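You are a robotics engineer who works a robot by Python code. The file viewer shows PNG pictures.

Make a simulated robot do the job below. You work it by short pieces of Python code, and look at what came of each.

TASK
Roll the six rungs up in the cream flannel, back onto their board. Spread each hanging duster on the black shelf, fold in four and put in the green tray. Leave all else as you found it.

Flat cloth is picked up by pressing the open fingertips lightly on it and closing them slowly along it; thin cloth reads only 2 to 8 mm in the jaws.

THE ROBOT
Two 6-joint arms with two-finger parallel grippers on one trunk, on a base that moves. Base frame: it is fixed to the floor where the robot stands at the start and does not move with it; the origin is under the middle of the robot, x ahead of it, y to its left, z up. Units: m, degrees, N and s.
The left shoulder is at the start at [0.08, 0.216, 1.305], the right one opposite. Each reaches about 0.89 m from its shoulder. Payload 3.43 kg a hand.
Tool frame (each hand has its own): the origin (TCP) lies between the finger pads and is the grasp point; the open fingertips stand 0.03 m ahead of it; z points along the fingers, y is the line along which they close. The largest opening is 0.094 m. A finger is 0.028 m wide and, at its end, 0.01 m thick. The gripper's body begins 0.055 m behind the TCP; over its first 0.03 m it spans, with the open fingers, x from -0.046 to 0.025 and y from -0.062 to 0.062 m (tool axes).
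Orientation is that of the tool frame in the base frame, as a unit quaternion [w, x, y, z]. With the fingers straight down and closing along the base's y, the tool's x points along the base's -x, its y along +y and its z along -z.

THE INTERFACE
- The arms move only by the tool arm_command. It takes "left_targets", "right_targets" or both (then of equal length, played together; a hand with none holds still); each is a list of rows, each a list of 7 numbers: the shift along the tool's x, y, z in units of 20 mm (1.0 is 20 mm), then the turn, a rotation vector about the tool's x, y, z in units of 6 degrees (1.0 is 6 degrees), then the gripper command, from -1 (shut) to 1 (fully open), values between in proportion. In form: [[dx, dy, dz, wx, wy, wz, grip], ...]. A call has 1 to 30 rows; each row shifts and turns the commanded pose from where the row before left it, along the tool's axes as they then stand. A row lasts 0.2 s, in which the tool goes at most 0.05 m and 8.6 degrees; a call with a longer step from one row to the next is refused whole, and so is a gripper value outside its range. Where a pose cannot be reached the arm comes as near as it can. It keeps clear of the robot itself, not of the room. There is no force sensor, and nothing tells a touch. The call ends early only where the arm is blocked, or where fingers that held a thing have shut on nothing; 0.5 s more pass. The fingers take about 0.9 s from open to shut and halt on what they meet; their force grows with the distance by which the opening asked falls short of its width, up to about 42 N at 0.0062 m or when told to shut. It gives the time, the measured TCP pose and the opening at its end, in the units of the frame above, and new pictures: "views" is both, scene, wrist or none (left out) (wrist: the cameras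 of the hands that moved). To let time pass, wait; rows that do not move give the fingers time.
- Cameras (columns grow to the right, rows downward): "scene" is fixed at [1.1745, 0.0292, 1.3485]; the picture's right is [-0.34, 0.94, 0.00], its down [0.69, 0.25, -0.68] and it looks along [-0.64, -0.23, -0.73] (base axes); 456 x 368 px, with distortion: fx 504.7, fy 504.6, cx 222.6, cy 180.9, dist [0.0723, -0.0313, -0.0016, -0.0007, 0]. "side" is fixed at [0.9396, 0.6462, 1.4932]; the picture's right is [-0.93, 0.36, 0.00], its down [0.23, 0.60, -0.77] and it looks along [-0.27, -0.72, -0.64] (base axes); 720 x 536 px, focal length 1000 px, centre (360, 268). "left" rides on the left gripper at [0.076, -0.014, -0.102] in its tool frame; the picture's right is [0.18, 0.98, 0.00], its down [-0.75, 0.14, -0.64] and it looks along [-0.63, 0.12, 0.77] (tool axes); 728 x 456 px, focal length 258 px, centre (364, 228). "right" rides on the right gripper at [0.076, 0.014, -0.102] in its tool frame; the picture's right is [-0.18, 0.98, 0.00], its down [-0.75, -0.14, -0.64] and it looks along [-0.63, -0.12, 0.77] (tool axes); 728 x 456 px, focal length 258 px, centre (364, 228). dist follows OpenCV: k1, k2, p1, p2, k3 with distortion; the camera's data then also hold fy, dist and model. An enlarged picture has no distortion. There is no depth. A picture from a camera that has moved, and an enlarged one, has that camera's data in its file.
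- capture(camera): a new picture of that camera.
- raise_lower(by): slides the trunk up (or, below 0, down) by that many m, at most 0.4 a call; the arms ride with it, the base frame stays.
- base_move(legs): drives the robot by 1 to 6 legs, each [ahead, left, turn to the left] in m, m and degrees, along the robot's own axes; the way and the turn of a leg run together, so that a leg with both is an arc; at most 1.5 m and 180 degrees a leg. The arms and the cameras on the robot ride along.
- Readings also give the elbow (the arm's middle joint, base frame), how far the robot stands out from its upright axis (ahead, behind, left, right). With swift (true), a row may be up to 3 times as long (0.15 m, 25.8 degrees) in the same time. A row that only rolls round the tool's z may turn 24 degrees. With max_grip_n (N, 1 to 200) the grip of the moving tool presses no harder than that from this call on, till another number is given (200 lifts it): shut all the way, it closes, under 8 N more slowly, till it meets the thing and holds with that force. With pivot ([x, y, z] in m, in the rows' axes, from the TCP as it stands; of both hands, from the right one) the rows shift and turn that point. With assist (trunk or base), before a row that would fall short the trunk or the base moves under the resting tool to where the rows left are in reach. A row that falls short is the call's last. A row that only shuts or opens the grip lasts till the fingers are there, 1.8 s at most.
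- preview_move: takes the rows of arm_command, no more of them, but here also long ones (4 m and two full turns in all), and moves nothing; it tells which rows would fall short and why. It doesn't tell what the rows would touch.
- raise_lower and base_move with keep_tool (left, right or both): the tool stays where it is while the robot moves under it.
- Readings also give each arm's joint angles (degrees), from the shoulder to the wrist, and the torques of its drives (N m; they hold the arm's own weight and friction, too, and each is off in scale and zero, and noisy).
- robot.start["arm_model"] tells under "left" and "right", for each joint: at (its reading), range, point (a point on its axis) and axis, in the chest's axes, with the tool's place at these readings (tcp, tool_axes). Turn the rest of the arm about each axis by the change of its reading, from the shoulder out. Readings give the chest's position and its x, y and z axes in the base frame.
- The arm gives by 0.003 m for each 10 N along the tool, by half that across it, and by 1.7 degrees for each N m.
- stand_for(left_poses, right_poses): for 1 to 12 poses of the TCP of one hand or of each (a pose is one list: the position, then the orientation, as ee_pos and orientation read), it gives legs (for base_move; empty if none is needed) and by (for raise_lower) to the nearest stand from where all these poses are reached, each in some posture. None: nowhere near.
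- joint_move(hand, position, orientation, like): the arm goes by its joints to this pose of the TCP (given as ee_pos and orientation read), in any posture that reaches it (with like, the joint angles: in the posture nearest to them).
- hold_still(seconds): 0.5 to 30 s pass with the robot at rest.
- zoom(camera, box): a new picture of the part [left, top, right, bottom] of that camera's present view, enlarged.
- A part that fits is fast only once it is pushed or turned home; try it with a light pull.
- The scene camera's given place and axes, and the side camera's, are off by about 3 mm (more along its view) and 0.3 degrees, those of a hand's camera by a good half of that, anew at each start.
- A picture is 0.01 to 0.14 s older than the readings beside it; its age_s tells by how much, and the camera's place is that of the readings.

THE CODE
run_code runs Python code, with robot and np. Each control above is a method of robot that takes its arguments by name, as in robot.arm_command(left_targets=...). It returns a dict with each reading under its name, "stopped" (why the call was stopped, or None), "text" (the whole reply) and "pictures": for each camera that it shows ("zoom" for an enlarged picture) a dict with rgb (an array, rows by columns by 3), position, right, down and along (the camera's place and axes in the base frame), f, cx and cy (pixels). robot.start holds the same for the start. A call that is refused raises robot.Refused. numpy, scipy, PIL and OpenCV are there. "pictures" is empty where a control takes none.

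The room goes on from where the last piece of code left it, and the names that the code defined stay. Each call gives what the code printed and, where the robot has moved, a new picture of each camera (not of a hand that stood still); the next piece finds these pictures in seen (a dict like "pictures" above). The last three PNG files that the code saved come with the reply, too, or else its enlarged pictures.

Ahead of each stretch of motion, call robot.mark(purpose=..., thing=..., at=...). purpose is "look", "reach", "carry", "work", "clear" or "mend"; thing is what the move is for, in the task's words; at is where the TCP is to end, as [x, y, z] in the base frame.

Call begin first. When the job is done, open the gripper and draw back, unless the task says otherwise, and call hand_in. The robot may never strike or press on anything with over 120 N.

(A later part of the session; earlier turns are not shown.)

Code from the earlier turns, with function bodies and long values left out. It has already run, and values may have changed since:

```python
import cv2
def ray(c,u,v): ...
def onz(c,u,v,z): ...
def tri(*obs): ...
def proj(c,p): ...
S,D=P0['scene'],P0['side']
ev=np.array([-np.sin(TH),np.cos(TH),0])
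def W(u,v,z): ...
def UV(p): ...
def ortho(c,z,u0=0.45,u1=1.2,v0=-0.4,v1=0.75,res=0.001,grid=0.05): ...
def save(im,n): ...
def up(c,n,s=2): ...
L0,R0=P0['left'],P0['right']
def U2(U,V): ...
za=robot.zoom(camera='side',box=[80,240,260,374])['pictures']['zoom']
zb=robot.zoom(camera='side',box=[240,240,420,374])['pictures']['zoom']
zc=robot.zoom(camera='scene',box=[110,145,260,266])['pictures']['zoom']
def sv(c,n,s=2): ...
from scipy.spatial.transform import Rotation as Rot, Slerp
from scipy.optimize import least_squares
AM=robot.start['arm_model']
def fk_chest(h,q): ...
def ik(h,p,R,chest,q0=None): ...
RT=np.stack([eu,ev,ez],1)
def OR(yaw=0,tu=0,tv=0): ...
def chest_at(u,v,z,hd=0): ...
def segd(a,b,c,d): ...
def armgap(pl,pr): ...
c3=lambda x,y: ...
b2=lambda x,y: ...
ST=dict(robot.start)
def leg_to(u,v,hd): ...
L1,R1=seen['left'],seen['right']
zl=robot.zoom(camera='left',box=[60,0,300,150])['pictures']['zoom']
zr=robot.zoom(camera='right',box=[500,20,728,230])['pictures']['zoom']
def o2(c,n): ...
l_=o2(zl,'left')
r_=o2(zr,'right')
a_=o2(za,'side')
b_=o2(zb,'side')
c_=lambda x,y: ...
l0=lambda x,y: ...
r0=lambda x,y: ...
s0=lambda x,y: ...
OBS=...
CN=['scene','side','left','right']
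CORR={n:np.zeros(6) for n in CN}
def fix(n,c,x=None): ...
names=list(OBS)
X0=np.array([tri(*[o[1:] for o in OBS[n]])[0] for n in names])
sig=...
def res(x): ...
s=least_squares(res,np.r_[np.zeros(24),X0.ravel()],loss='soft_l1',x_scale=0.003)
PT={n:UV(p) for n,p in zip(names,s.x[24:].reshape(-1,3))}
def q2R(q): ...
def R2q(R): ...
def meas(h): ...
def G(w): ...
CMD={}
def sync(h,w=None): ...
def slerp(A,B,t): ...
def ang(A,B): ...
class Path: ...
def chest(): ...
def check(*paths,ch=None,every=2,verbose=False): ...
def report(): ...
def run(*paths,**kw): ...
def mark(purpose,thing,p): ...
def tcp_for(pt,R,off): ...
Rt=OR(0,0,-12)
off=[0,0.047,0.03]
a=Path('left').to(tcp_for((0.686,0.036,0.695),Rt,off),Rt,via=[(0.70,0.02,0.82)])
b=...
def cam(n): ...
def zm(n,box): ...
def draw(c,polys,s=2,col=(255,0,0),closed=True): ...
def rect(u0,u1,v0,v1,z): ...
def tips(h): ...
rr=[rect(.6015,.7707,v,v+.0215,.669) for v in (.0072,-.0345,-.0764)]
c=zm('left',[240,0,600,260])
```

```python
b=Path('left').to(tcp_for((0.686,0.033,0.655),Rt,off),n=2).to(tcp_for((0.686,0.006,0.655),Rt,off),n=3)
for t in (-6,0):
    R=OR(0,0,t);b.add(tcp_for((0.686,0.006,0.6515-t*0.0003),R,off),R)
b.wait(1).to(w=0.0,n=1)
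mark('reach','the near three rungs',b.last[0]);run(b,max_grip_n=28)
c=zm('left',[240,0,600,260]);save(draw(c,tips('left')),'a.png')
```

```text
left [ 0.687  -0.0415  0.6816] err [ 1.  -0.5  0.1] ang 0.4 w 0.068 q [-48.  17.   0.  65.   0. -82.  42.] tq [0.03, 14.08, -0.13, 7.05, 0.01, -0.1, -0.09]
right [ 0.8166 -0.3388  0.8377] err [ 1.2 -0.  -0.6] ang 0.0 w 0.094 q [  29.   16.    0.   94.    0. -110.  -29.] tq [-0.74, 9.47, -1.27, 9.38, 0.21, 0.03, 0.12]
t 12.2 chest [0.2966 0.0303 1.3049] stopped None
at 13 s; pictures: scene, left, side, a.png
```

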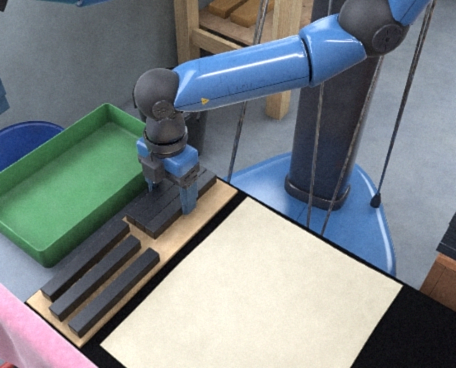

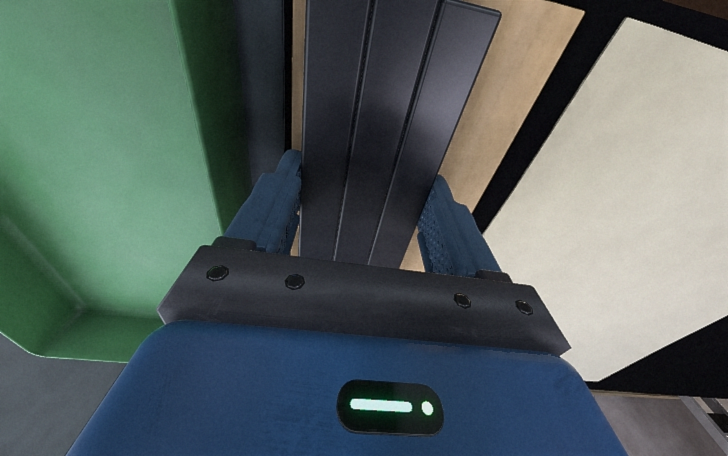

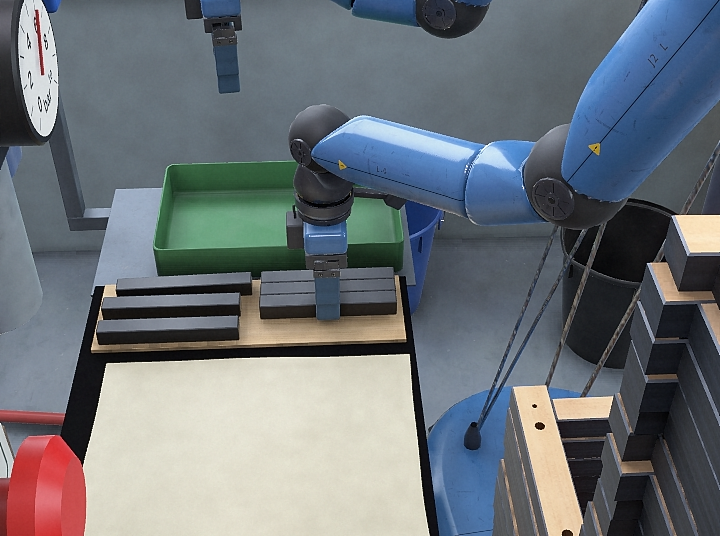

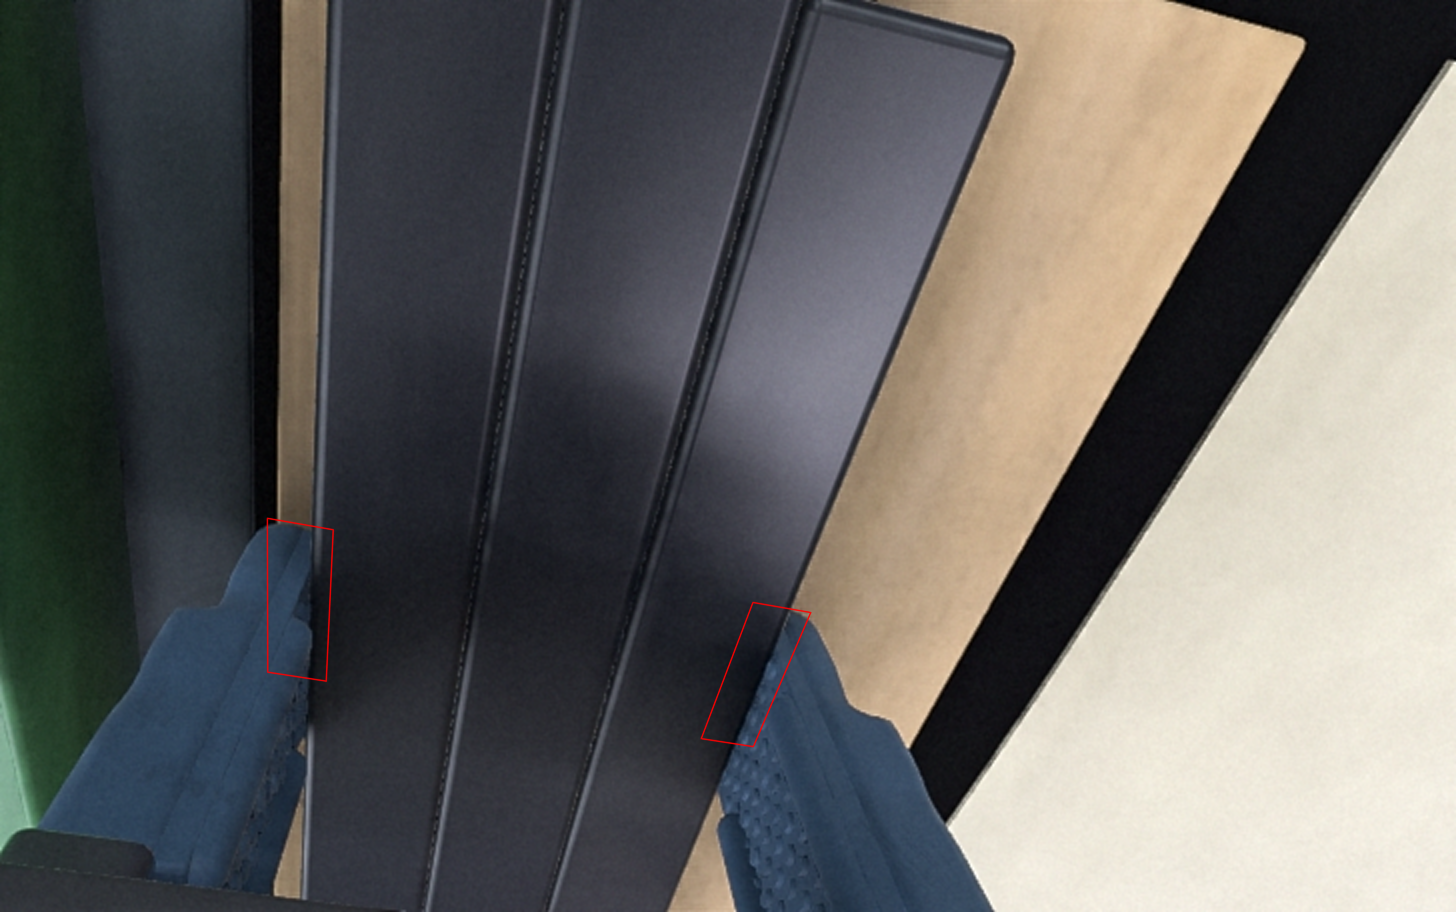

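```python
UB=0.764;VB=0.206
a=Path('left').to((UB,VB,0.690),OR(90),via=[(0.686,-0.041,0.79),(UB,VB,0.78)],rspan=(0.15,0.9),step=0.035).to((UB,VB,0.677),n=2)
check(a)
mark('carry','the near three rungs',a.last[0]);run(a)
c=zm('left',[140,0,660,330]);save(draw(c,tips('left')),'a.png')
```

```text
rows 19 ik err {'left': np.float64(0.0), 'right': np.float64(0.0)} arm gap 0.245 stack 0.138 end q {'left': [-14.0, 11.0, 0.0, 72.0, 0.0, -83.0, 97.0]}
left [0.7642 0.2058 0.6767] err [ 0.2 -0.2 -0.3] ang 0.3 w 0.068 q [-14.  11.   0.  72.  -0. -83.  97.] tq [-0.53, 12.44, 0.01, 7.64, -0.07, -0.09, -0.09]
right [ 0.8166 -0.3387  0.8377] err [ 1.2  0.1 -0.6] ang 0.0 w 0.094 q [  29.   16.    0.   94.    0. -110.  -29.] tq [-0.66, 9.46, -1.14, 9.47, 0.21, -0.01, 0.07]
t 18.0 chest [0.2966 0.0305 1.3048] stopped None
at 19 s; pictures: scene, left, side, a.png
```

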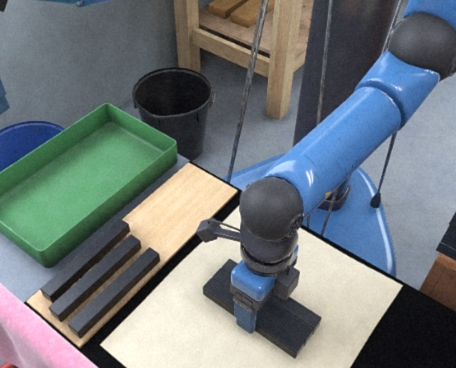

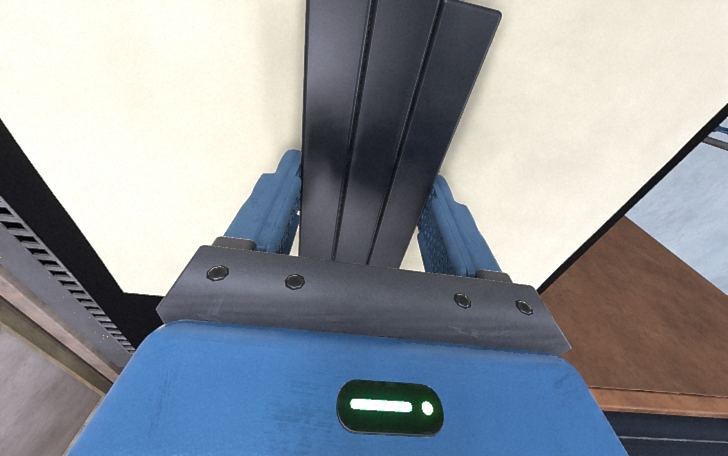

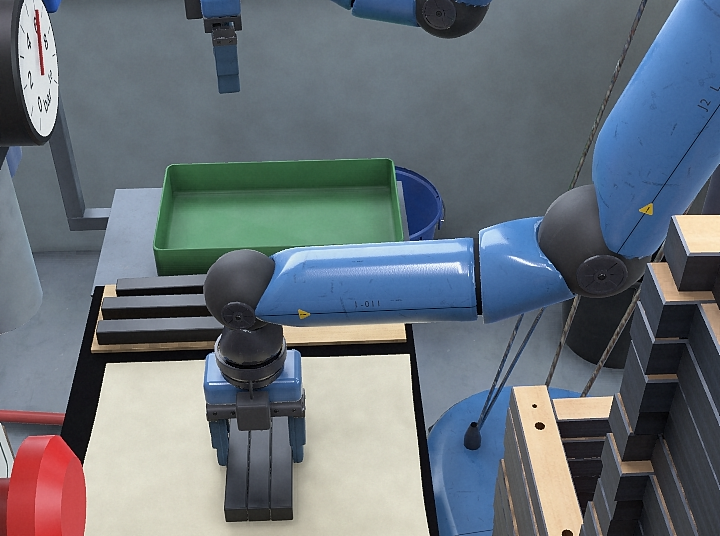

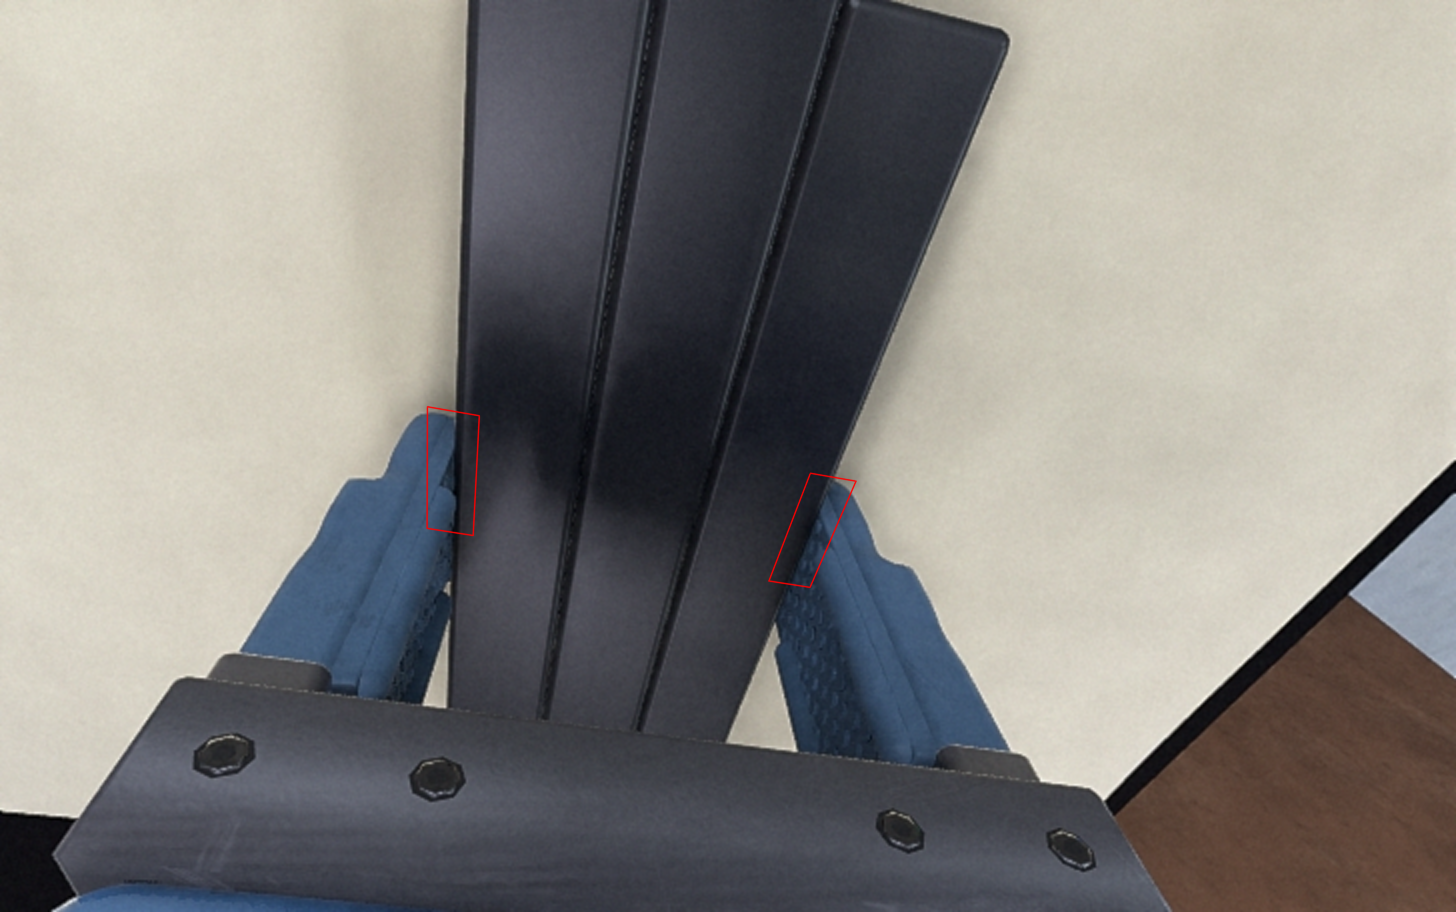

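```python
a=Path('left').to((UB,VB,0.6762),n=1).to(w=0.086,n=1).wait(1).to((0.625,0.325,0.745),OR(45),w=0.05,via=[(UB,VB,0.78),(0.68,0.28,0.77)],rspan=(0.25,1),wspan=(0.4,1))
b=Path('right').to(tcp_for((0.877,0.036,0.695),Rt,off),Rt,via=[(0.86,-0.05,0.82)])
b2=Path('right',b.last).to(tcp_for((0.877,0.034,0.655),Rt,off),n=2).to((0.877,-0.04,0.6815),OR()).to((UB,VB,0.70),OR(-90),via=[(0.877,-0.04,0.80),(UB,VB,0.80)],rspan=(0.15,0.9))
check(a,b);check(Path('left',a.last),b2)
```

```text
rows 12 ik err {'left': np.float64(0.0), 'right': np.float64(0.0)} arm gap 0.364 stack 0.076 end q {'left': [7.0, -11.0, 0.0, 109.0, -0.0, -98.0, 31.0], 'right': [-17.0, 29.0, 0.0, 55.0, -11.0, -89.0, 25.0]}
rows 21 ik err {'left': np.float64(0.0), 'right': np.float64(0.0)} arm gap 0.183 stack 0.076 end q {'left': [7.0, -11.0, 0.0, 109.0, -0.0, -98.0, 31.0], 'right': [-39.0, 32.0, 0.0, 43.0, -0.0, -76.0, 136.0]}
at 19 s; pictures: none, as the robot has not moved
```

```python
b=Path('right').wait(3).to(tcp_for((0.877,0.036,0.695),Rt,off),Rt,via=[(0.86,-0.05,0.82)],n=9)
mark('reach','the far three rungs',b.last[0]);run(a,b)
c=zm('right',[140,0,560,280]);save(draw(c,tips('right')+[rect(.796,.965,.007,.0285,.669),rect(.796,.965,-.0343,-.013,.669),[(.7839,-.0739,.669),(.9525,-.0683,.669),(.952,-.0469,.669),(.7831,-.0528,.669)]]),'a.png')
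```

```text
left [0.6245 0.3244 0.7459] err [-0.5 -0.6  0.9] ang 0.1 w 0.0502 q [  7. -11.   0. 110.   0. -98.  31.] tq [-0.36, 5.25, 0.38, 6.78, -0.11, -0.14, -0.03]
right [ 0.8777 -0.0033  0.7337] err [ 0.7  0.4 -0.4] ang 0.4 w 0.094 q [-17.  29.   0.  54. -11. -88.  24.] tq [-0.33, 11.95, -1.01, 9.47, 0.09, -0.1, 0.06]
t 22.3 chest [0.2961 0.0303 1.3049] stopped None
at 22 s; pictures: scene, right, left, side, a.png
```

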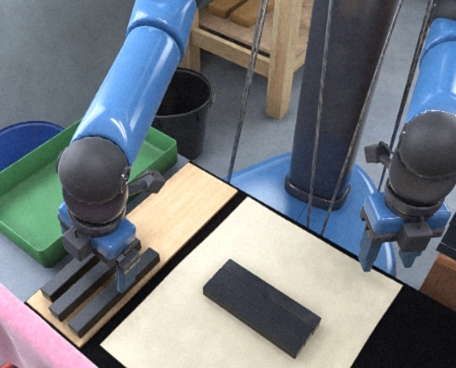

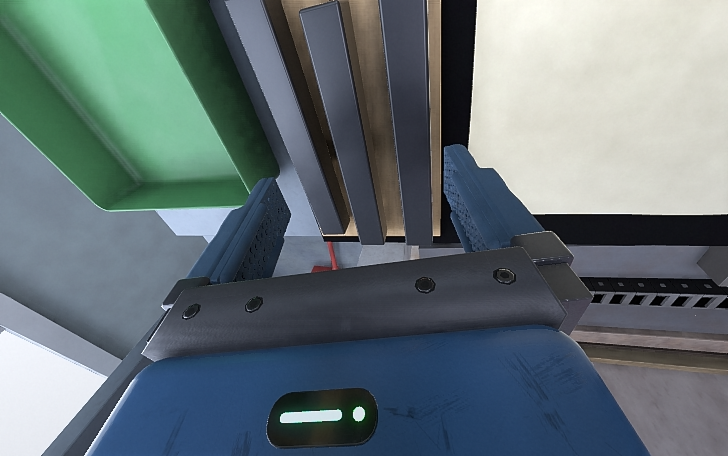

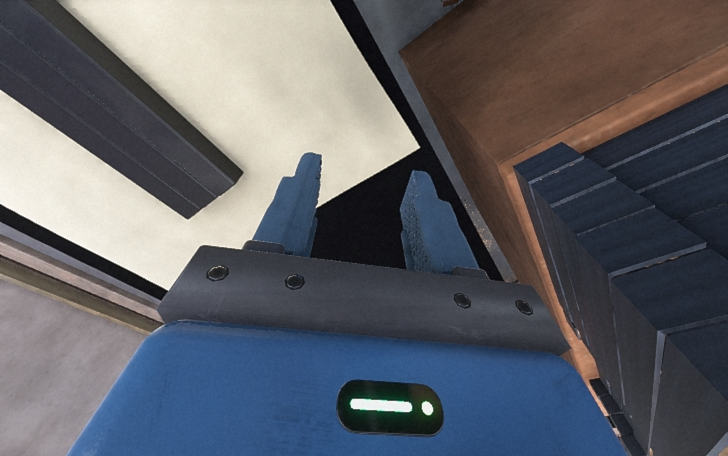

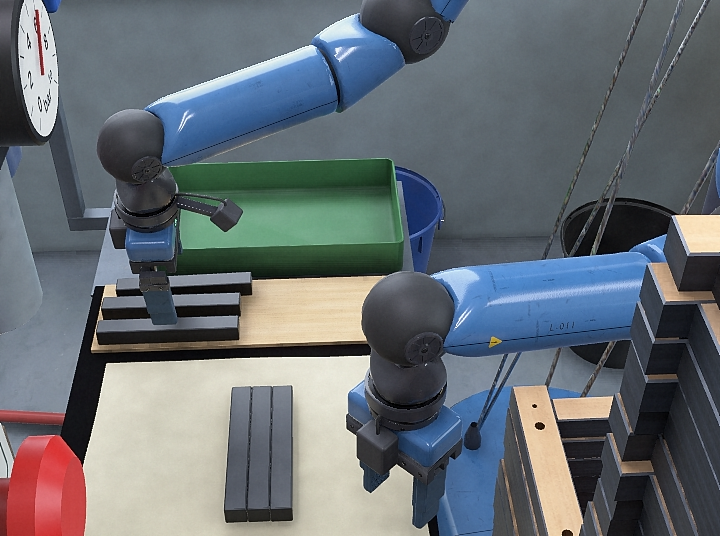

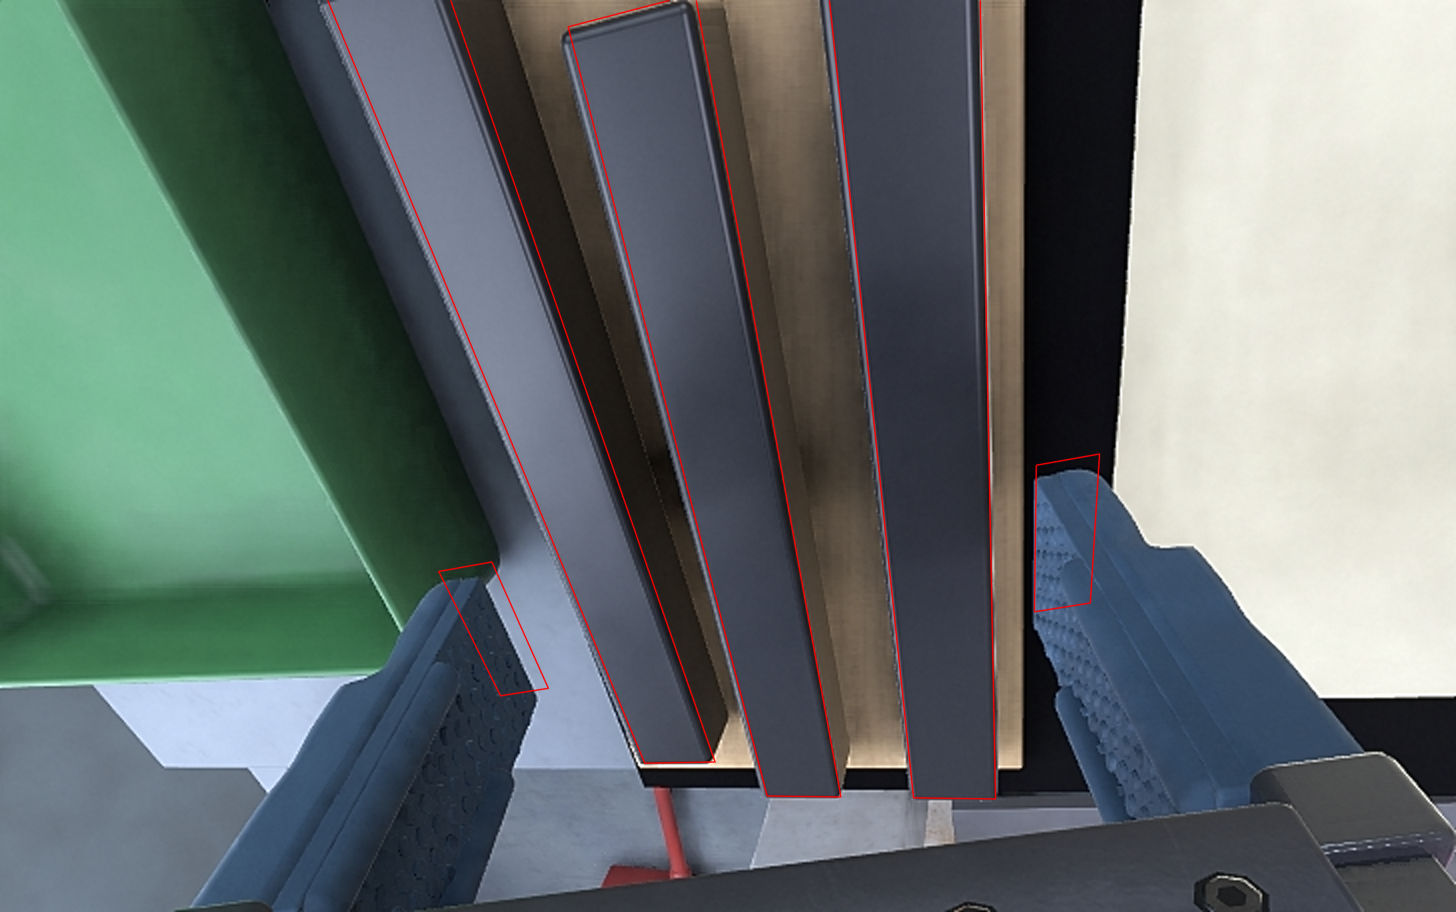

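```python
L2=fix('left',seen['left'])
b=Path('right').to(tcp_for((0.877,0.033,0.655),Rt,off),n=2).to(tcp_for((0.877,0.007,0.655),Rt,off),n=3)
for t in (-6,0):
    R=OR(0,0,t);b.add(tcp_for((0.877,0.007,0.6515-t*0.0003),R,off),R)
b.wait(1).to(w=0.0,n=1)
mark('reach','the far three rungs',b.last[0]);run(b,max_grip_n=28)
c=zm('side',[170,370,350,536])
save(draw(c,[rect(UB-.034,UB+.034,VB-.085,VB+.085,.665)]),'a.png')
Lc=fix('left',L0);Dc=fix('side',D)
for n,ob in [('stack low corner',[(L2,513,166),(fix('scene',S),436.5,249)]),('cab corner',[(L2,498,165),(Lc,*U2(632,392))]),('cab floor',[(L2,400,50),(Lc,*U2(686,680))])]:
    p,e=tri(*ob);print(n,UV(p),e)
for px in [(513,166),(527,181),(606,277),(660,331),(668,335)]:
    o,d=ray(L2,*px);print(px,[UV(o+d*(v-o@ev)/(d@ev)).round(3) for v in (0.385,0.40,0.415)])
```

```text
left [0.6247 0.3245 0.7458] err [-0.3 -0.5  0.8] ang 0.1 w 0.0502 q [  7. -11.   0. 110.   0. -98.  31.] tq [0.05, 5.08, 0.1, 7.58, 0.02, -0.1, -0.14]
right [ 0.8787 -0.0397  0.6816] err [1.7 0.3 0.1] ang 0.3 w 0.0678 q [ -9.  26.   0.  50.  -0. -76.  16.] tq [-0.63, 11.54, -1.32, 7.61, 0.29, -0.2, 0.09]
t 29.2 chest [0.2963 0.0306 1.3049] stopped None
stack low corner [0.5463 0.3735 0.7037] [0.0013, 0.0013]
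cab corner [0.5517 0.3777 0.6868] [0.0006, 0.0006]
cab floor [0.548  0.3787 0.0066] [0.0016, 0.0016]
(513, 166) [array([0.543, 0.385, 0.687]), array([0.539, 0.4  , 0.667]), array([0.534, 0.415, 0.648])]
(527, 181) [array([0.544, 0.385, 0.707]), array([0.539, 0.4  , 0.69 ]), array([0.534, 0.415, 0.673])]
(606, 277) [array([0.547, 0.385, 0.782]), array([0.543, 0.4  , 0.774]), array([0.539, 0.415, 0.765])]
(660, 331) [array([0.546, 0.385, 0.805]), array([0.542, 0.4  , 0.8  ]), array([0.537, 0.415, 0.795])]
(668, 335) [array([0.545, 0.385, 0.807]), array([0.541, 0.4  , 0.802]), array([0.536, 0.415, 0.797])]
at 30 s; pictures: scene, right, side, a.png
```

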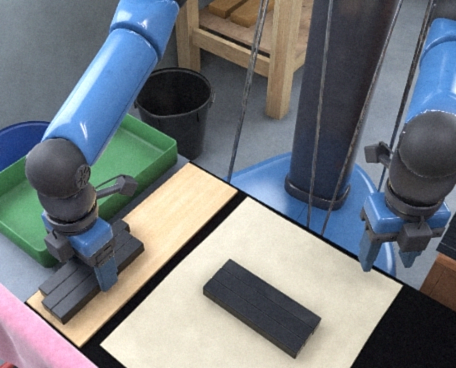

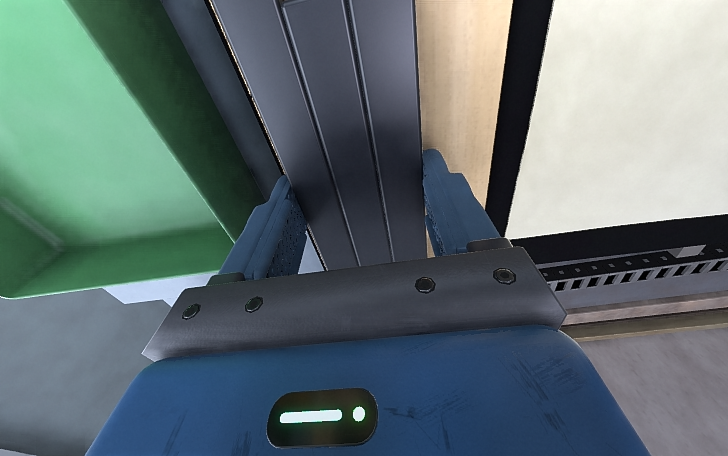

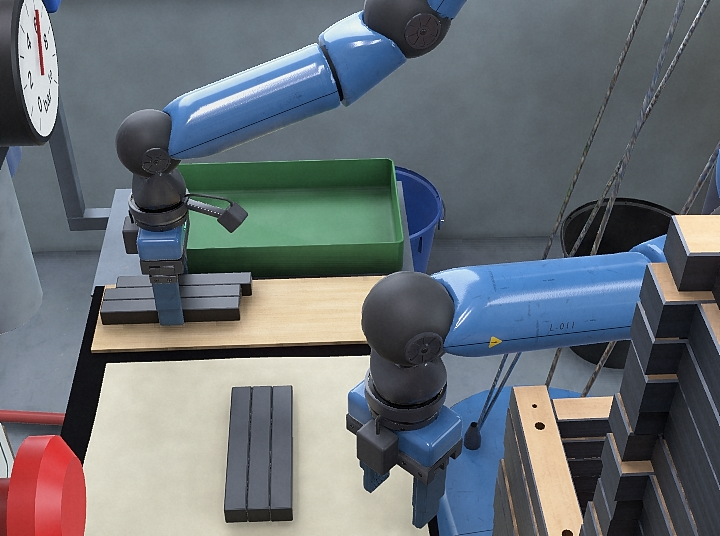

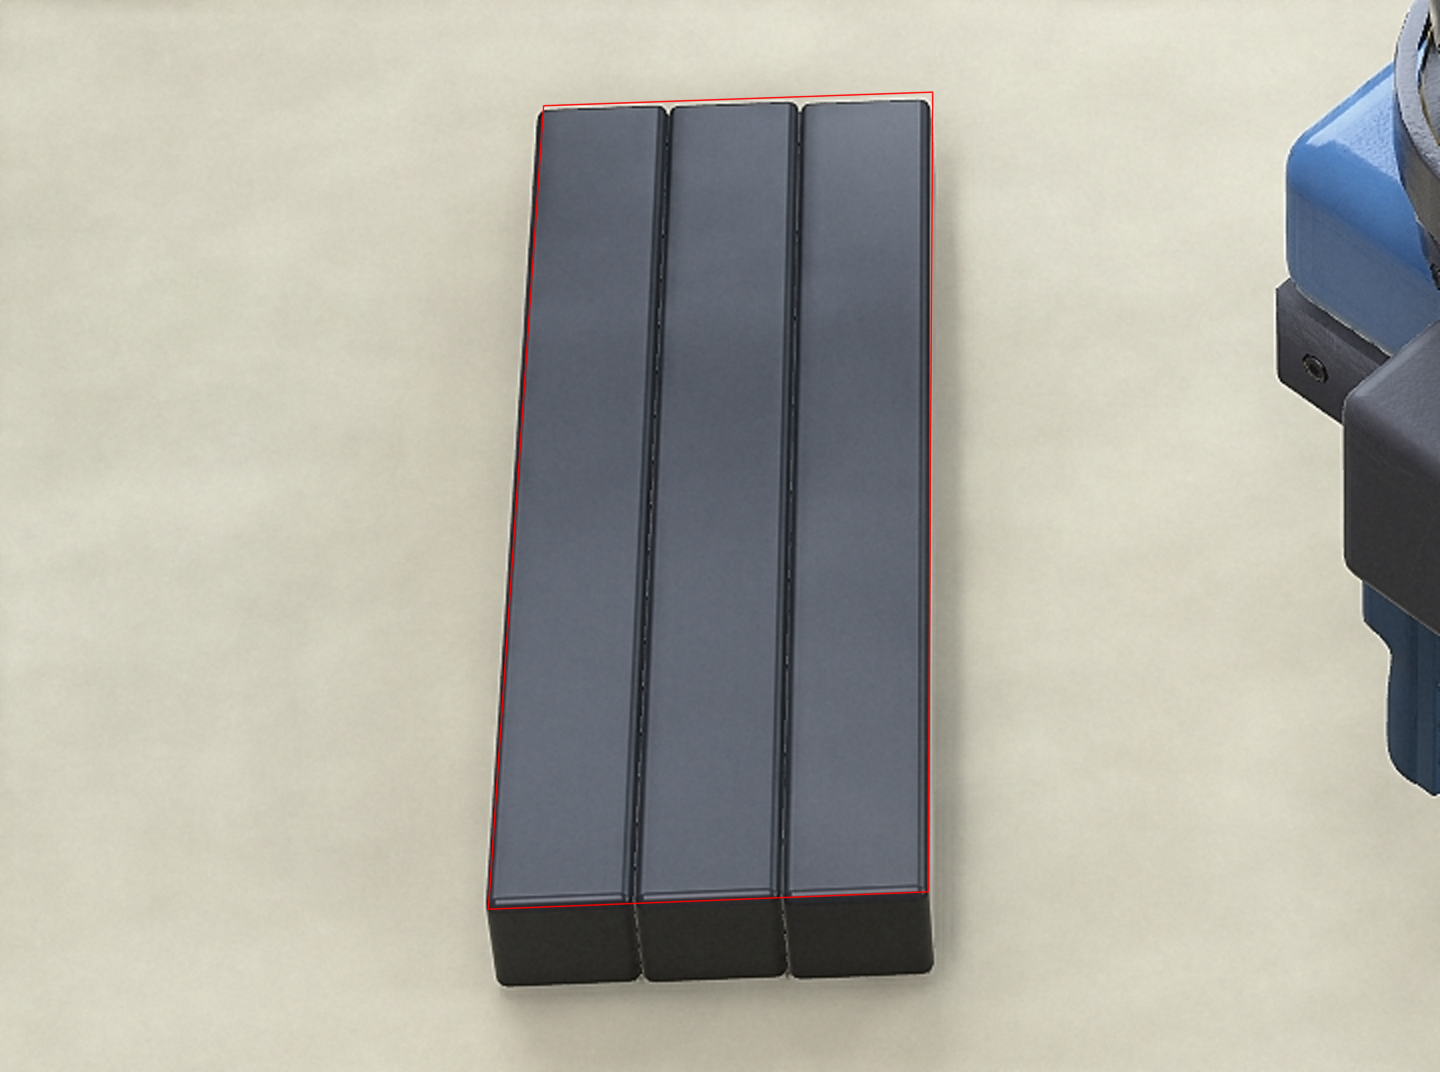

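```python
b=Path('right').to((UB,VB+0.001,0.712),OR(-90),via=[(0.877,-0.04,0.80),(UB,VB,0.81)],rspan=(0.1,0.9),step=0.035).to((UB,VB+0.001,0.699),n=2)
check(b)
mark('carry','the far three rungs',b.last[0]);run(b)
c=zm('side',[150,330,380,536]);save(draw(c,[rect(UB-.034,UB+.034,VB-.085,VB+.085,z) for z in (.665,.6875)]),'a.png')
```

```text
rows 18 ik err {'left': np.float64(0.0), 'right': np.float64(0.0)} arm gap 0.182 stack 0.076 end q {'right': [-39.0, 33.0, 0.0, 43.0, 0.0, -75.0, 136.0]}
left [0.6247 0.3245 0.7458] err [-0.3 -0.5  0.8] ang 0.1 w 0.0502 q [  7. -11.   0. 110.   0. -98.  31.] tq [-0.39, 4.64, 0.22, 6.97, -0.02, -0.11, -0.15]
right [0.7645 0.2076 0.6988] err [ 0.5  0.6 -0.2] ang 0.3 w 0.0678 q [-39.  33.   0.  42.  -0. -75. 136.] tq [-0.85, 13.0, -1.32, 9.11, 0.18, 0.16, 0.09]
t 34.3 chest [0.2964 0.0306 1.3049] stopped None
at 35 s; pictures: scene, right, side, a.png
```

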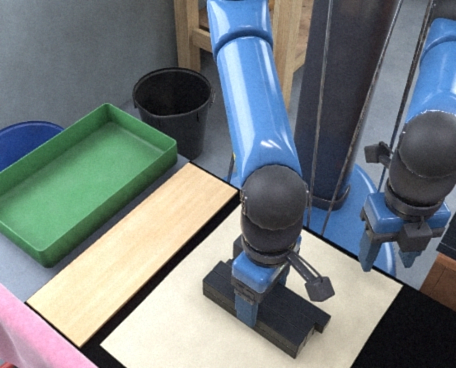

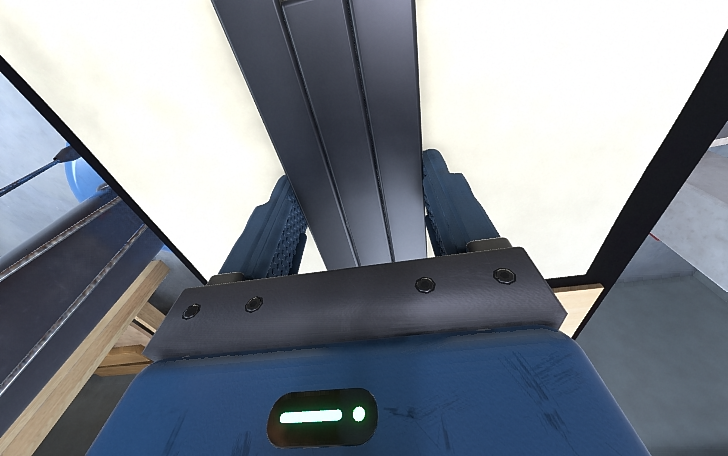

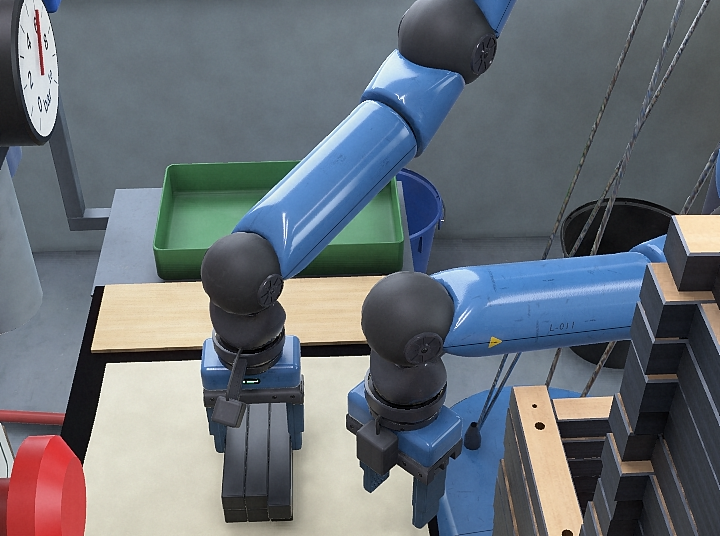

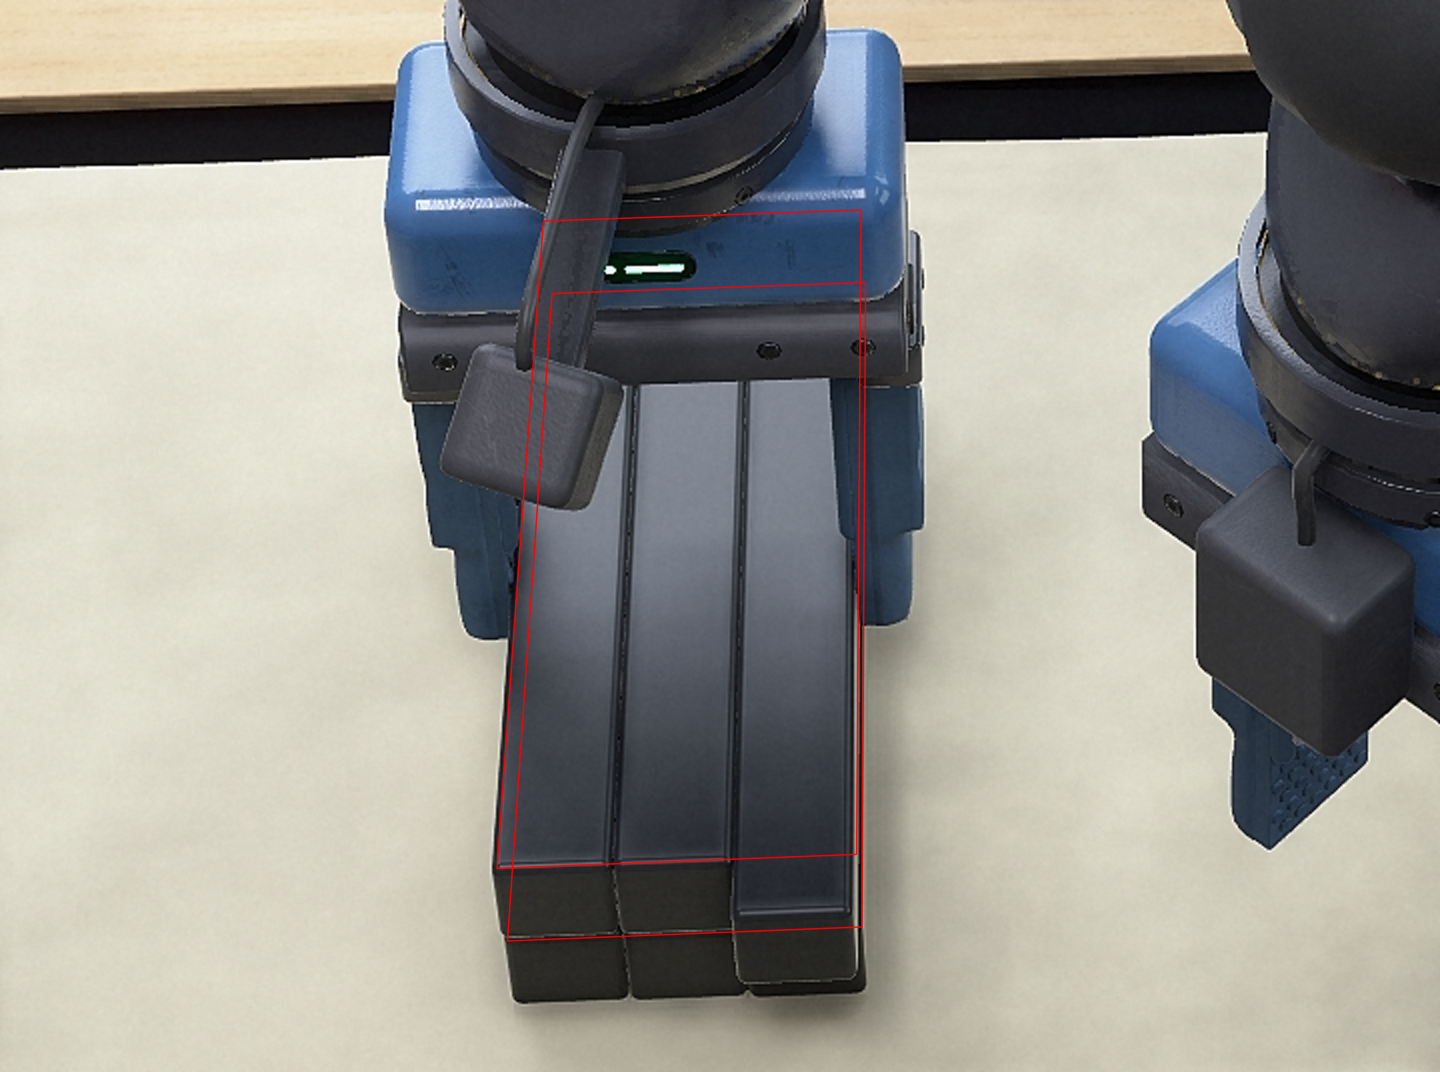

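```python
def tip(p,R): return tcp_for(p,R,[0,0,0.03])
cp,cR=chest()
def flap(h,v,pts):
    R=OR(0,pts[0][2]);P=Path(h,(tip((pts[0][0],v,pts[0][1]),R),R,0))
    for u,z,t in pts[1:]:
        R=OR(0,t);P.add(tip((u,v,z),R),R)
    return P
near=[(0.594,0.642,0),(0.63,0.70,0),(0.68,0.735,0),(0.73,0.745,0),(0.78,0.735,-10),(0.815,0.70,-25)]
far=[(0.95,0.642,0),(0.91,0.71,0),(0.86,0.755,10),(0.80,0.775,20),(0.75,0.755,30),(0.715,0.71,40),(0.71,0.67,45)]
for cz in [1.26,1.22,1.18,1.15]:
    print('--',cz)
    for pts in (near,far): check(flap('left',0.303,pts),flap('right',0.11,pts),ch=(np.r_[cp[:2],cz],cR),every=1)
```

```text
-- 1.26
rows 5 ik err {'left': np.float64(0.0), 'right': np.float64(0.0)} arm gap 0.189 stack 0.088 end q {'left': [-2.0, 40.0, 0.0, 39.0, -2.0, -104.0, -5.0], 'right': [-22.0, 48.0, 0.0, 24.0, 12.0, -94.0, 28.0]}
0 left [0.95  0.303 0.672] [ -3.  51.   0.  12.  -0. -59.  -5.] 23.4
0 right [0.95  0.11  0.672] [-20.  51.   0.  13.   0. -58.  27.] 32.2
1 left [0.91  0.303 0.74 ] [ -2.  61.   0.   2.  -0. -68.  -5.] 26.2
1 right [0.91 0.11 0.74] [-22.  61.   0.   2.   0. -66.  29.] 14.6
2 left [0.855 0.303 0.785] [ -1.  62.   0.   2.   1. -75.  -7.] 100.3
2 right [0.855 0.11  0.785] [-27.  63.   0.   2.  -7. -73.  38.] 79.7
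3 left [0.79  0.303 0.803] [  1.  61.   0.   2.   4. -78. -10.] 171.5
3 right [0.79  0.11  0.803] [-36.  62.   0.   2. -18. -78.  53.] 135.1
4 left [0.735 0.303 0.781] [  8.  56.   0.   2.  15. -73. -26.] 220.0
4 right [0.735 0.11  0.781] [-49.  55.   0.   2. -36. -77.  80.] 158.8
5 left [0.696 0.303 0.733] [  31.   22.    0.    2.  112.  -67. -145.] 214.2
5 right [0.696 0.11  0.733] [-61.  43.   0.   2. -58. -74. 111.] 144.2
6 left [0.689 0.303 0.691] [  23.   16.    0.    2.  136.  -65. -162.] 175.9
6 right [0.689 0.11  0.691] [-64.  37.   0.   2. -69. -69. 124.] 116.9
rows 6 ik err {'left': np.float64(220.0), 'right': np.float64(158.8)} arm gap 0.099 stack 0.0 end q {'left': [23.0, 16.0, 0.0, 2.0, 136.0, -65.0, -162.0], 'right': [-64.0, 37.0, 0.0, 2.0, -69.0, -69.0, 124.0]}
-- 1.22
2 left [0.68  0.303 0.765] [   1.   -1.    0.  118.   -0. -115.   -8.] 6.8
3 left [0.73  0.303 0.775] [   0.    7.    0.  110.   -0. -115.   -7.] 8.2
4 left [0.785 0.303 0.765] [  -1.   19.    0.   89.   -1. -115.   -6.] 17.9
rows 5 ik err {'left': np.float64(17.9), 'right': np.float64(0.7)} arm gap 0.189 stack 0.088 end q {'left': [-2.0, 38.0, 0.0, 51.0, -2.0, -114.0, -5.0], 'right': [-22.0, 43.0, 0.0, 42.0, 12.0, -107.0, 30.0]}
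0 left [0.95  0.303 0.672] [ -3.  54.   0.  13.  -0. -65.  -5.] 7.5
0 right [0.95  0.11  0.672] [-20.  55.   0.  12.   0. -64.  27.] 16.3
1 left [0.91  0.303 0.74 ] [ -2.  64.   0.   2.  -0. -74.  -5.] 39.3
1 right [0.91 0.11 0.74] [-22.  64.   0.   2.   0. -72.  29.] 27.5
2 left [0.855 0.303 0.785] [ -1.  66.   0.   2.   1. -81.  -6.] 112.2
2 right [0.855 0.11  0.785] [-27.  67.   0.   2.  -7. -79.  37.] 91.4
3 left [0.79  0.303 0.803] [  1.  65.   0.   2.   4. -85. -10.] 183.6
3 right [0.79  0.11  0.803] [-36.  66.   0.   2. -17. -84.  52.] 147.1
4 left [0.735 0.303 0.781] [  6.  60.   0.   2.  12. -81. -22.] 234.7
4 right [0.735 0.11  0.781] [-48.  59.   0.   2. -34. -84.  76.] 173.8
5 left [0.696 0.303 0.733] [  35.   28.    0.    2.   96.  -74. -131.] 240.2
5 right [0.696 0.11  0.733] [-61.  47.   0.   2. -55. -80. 106.] 163.8
6 left [0.689 0.303 0.691] [  27.   18.    0.    2.  129.  -71. -159.] 203.5
6 right [0.689 0.11  0.691] [-64.  41.   0.   2. -66. -76. 120.] 138.9
rows 6 ik err {'left': np.float64(240.2), 'right': np.float64(173.8)} arm gap 0.088 stack 0.0 end q {'left': [27.0, 18.0, 0.0, 2.0, 129.0, -71.0, -159.0], 'right': [-64.0, 41.0, 0.0, 2.0, -66.0, -76.0, 120.0]}
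-- 1.18
1 left [0.63  0.303 0.73 ] [   3.   -9.    0.  127.   -0. -115.  -10.] 9.8
1 right [0.63 0.11 0.73] [ -44.    3.    0.  114.    0. -115.   51.] 7.6
2 left [0.68  0.303 0.765] [   1.   -2.    0.  124.   -0. -115.   -8.] 28.7
2 right [0.68  0.11  0.765] [ -38.    8.    0.  112.    0. -115.   46.] 23.4
3 left [0.73  0.303 0.775] [   0.    6.    0.  116.   -0. -115.   -7.] 30.6
3 right [0.73  0.11  0.775] [ -34.   14.    0.  106.    0. -115.   41.] 22.7
4 left [0.785 0.303 0.765] [  -1.   18.    0.   96.   -1. -115.   -6.] 42.4
4 right [0.785 0.11  0.765] [ -27.   25.    0.   87.    7. -115.   37.] 25.3
5 left [0.828 0.303 0.727] [  -2.   42.    0.   48.   -2. -115.   -5.] 24.1
rows 5 ik err {'left': np.float64(42.4), 'right': np.float64(25.3)} arm gap 0.188 stack 0.088 end q {'left': [-2.0, 42.0, 0.0, 48.0, -2.0, -115.0, -5.0], 'right': [-22.0, 41.0, 0.0, 52.0, 13.0, -115.0, 32.0]}
0 right [0.95  0.11  0.672] [-20.  58.   0.  12.   0. -70.  27.] 2.3
1 right [0.91 0.11 0.74] [-22.  68.   0.   2.   0. -78.  29.] 38.6
2 right [0.855 0.11  0.785] [-27.  70.   0.   2.  -6. -85.  37.] 101.3
3 right [0.79  0.11  0.803] [-36.  70.   0.   2. -16. -90.  50.] 157.3
4 right [0.735 0.11  0.781] [-48.  63.   0.   2. -32. -90.  72.] 186.9
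5 right [0.696 0.11  0.733] [-60.  51.   0.   2. -52. -86. 102.] 181.7
6 right [0.689 0.11  0.691] [-64.  44.   0.   2. -63. -82. 116.] 159.5
rows 6 ik err {'left': np.float64(0.0), 'right': np.float64(186.9)} arm gap 0.038 stack 0.082 end q {'left': [7.0, -25.0, 0.0, 122.0, 12.0, -53.0, -17.0], 'right': [-64.0, 44.0, 0.0, 2.0, -63.0, -82.0, 116.0]}
-- 1.15
1 left [0.63  0.303 0.73 ] [   3.  -10.    0.  132.   -0. -115.  -10.] 25.8
1 right [0.63 0.11 0.73] [ -44.    3.    0.  118.    0. -115.   51.] 24.3
2 left [0.68  0.303 0.765] [   1.   -3.    0.  129.   -0. -115.   -8.] 44.9
2 right [0.68  0.11  0.765] [ -38.    8.    0.  117.    0. -115.   46.] 40.0
3 left [0.73  0.303 0.775] [   0.    5.    0.  121.   -0. -115.   -7.] 46.9
3 right [0.73  0.11  0.775] [ -34.   14.    0.  110.    0. -115.   41.] 39.4
4 left [0.785 0.303 0.765] [  -1.   18.    0.  101.   -1. -115.   -7.] 60.0
4 right [0.785 0.11  0.765] [ -27.   25.    0.   91.    7. -115.   38.] 43.3
5 left [0.828 0.303 0.727] [  -2.   50.    0.   36.   -2. -115.   -5.] 42.5
5 right [0.828 0.11  0.727] [ -22.   45.    0.   49.   14. -115.   32.] 19.6
rows 5 ik err {'left': np.float64(60.0), 'right': np.float64(43.3)} arm gap 0.185 stack 0.088 end q {'left': [-2.0, 50.0, 0.0, 36.0, -2.0, -115.0, -5.0], 'right': [-22.0, 45.0, 0.0, 49.0, 14.0, -115.0, 32.0]}
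rows 6 ik err {'left': np.float64(0.0), 'right': np.float64(0.0)} arm gap 0.187 stack 0.082 end q {'left': [7.0, -25.0, 0.0, 127.0, 12.0, -59.0, -16.0], 'right': [-56.0, -6.0, 0.0, 111.0, -40.0, -84.0, 60.0]}
at 35 s; pictures: none, as the robot has not moved
```

```python
for h in AM: AM[h]['range'][3][0]=13.0
b=Path('right').to((UB,VB+0.001,0.6985),n=1).to(w=0.086,n=1).wait(1).to((0.594,0.088,0.755),OR(0),w=0.046,via=[(UB,VB,0.81),(0.66,0.11,0.79)],rspan=(0.2,1),wspan=(0.4,1))
a=Path('left').wait(8).to((0.595,0.325,0.755),OR(0),w=0.046,n=7)
check(a,b)
mark('reach',"the cream flannel's near edge",b.last[0]);run(a,b)
def trunk(by,**kw):
    r=robot.raise_lower(by=by,**kw);z0=ST['chest position'][2];ST.update(r);dz=ST['chest position'][2]-z0
    for h in CMD:
        if kw.get('keep_tool') not in (h,'both'): CMD[h]=(CMD[h][0]+[0,0,dz],CMD[h][1],CMD[h][2])
    report()
trunk(-0.048)
fl=[rect(.5916,.952,.0568,.357,.6435)]
save(np.hstack([draw(zm('left',[220,40,520,260]),fl+tips('left'),1),draw(zm('right',[220,40,520,260]),fl+tips('right'),1)]),'a.png')
```

```text
rows 19 ik err {'left': np.float64(0.0), 'right': np.float64(0.0)} arm gap 0.181 stack 0.069 end q {'left': [9.0, -16.0, 0.0, 115.0, -0.0, -99.0, -16.0], 'right': [-47.0, -5.0, 0.0, 105.0, 0.0, -100.0, 54.0]}
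left [0.5946 0.3245 0.7556] err [-0.4 -0.5  0.6] ang 0.3 w 0.0471 q [   9.  -16.    0.  115.   -0. -100.  -16.] tq [-0.11, 3.45, -0.02, 7.32, -0.04, -0.16, -0.11]
right [0.5945 0.0882 0.7546] err [ 0.5  0.2 -0.4] ang 0.3 w 0.0457 q [ -47.   -5.    0.  105.    0. -100.   54.] tq [-1.04, 4.94, -1.04, 9.68, 0.3, 0.08, 0.06]
t 40.0 chest [0.2961 0.0304 1.3049] stopped None
left [0.5947 0.3247 0.7083] err [-0.3 -0.3  0.9] ang 0.3 w 0.0471 q [   9.  -16.    0.  115.   -0. -100.  -16.] tq [0.05, 3.64, 0.1, 7.19, 0.01, -0.01, -0.08]
right [0.5947 0.0883 0.707 ] err [ 0.7  0.3 -0.4] ang 0.2 w 0.0457 q [ -46.   -5.    0.  105.    0. -100.   54.] tq [-0.28, 4.34, -1.17, 9.23, 0.23, 0.13, 0.07]
t 41.2 chest [0.2961 0.0305 1.2573] stopped None
at 41 s; pictures: scene, right, left, side, a.png
```

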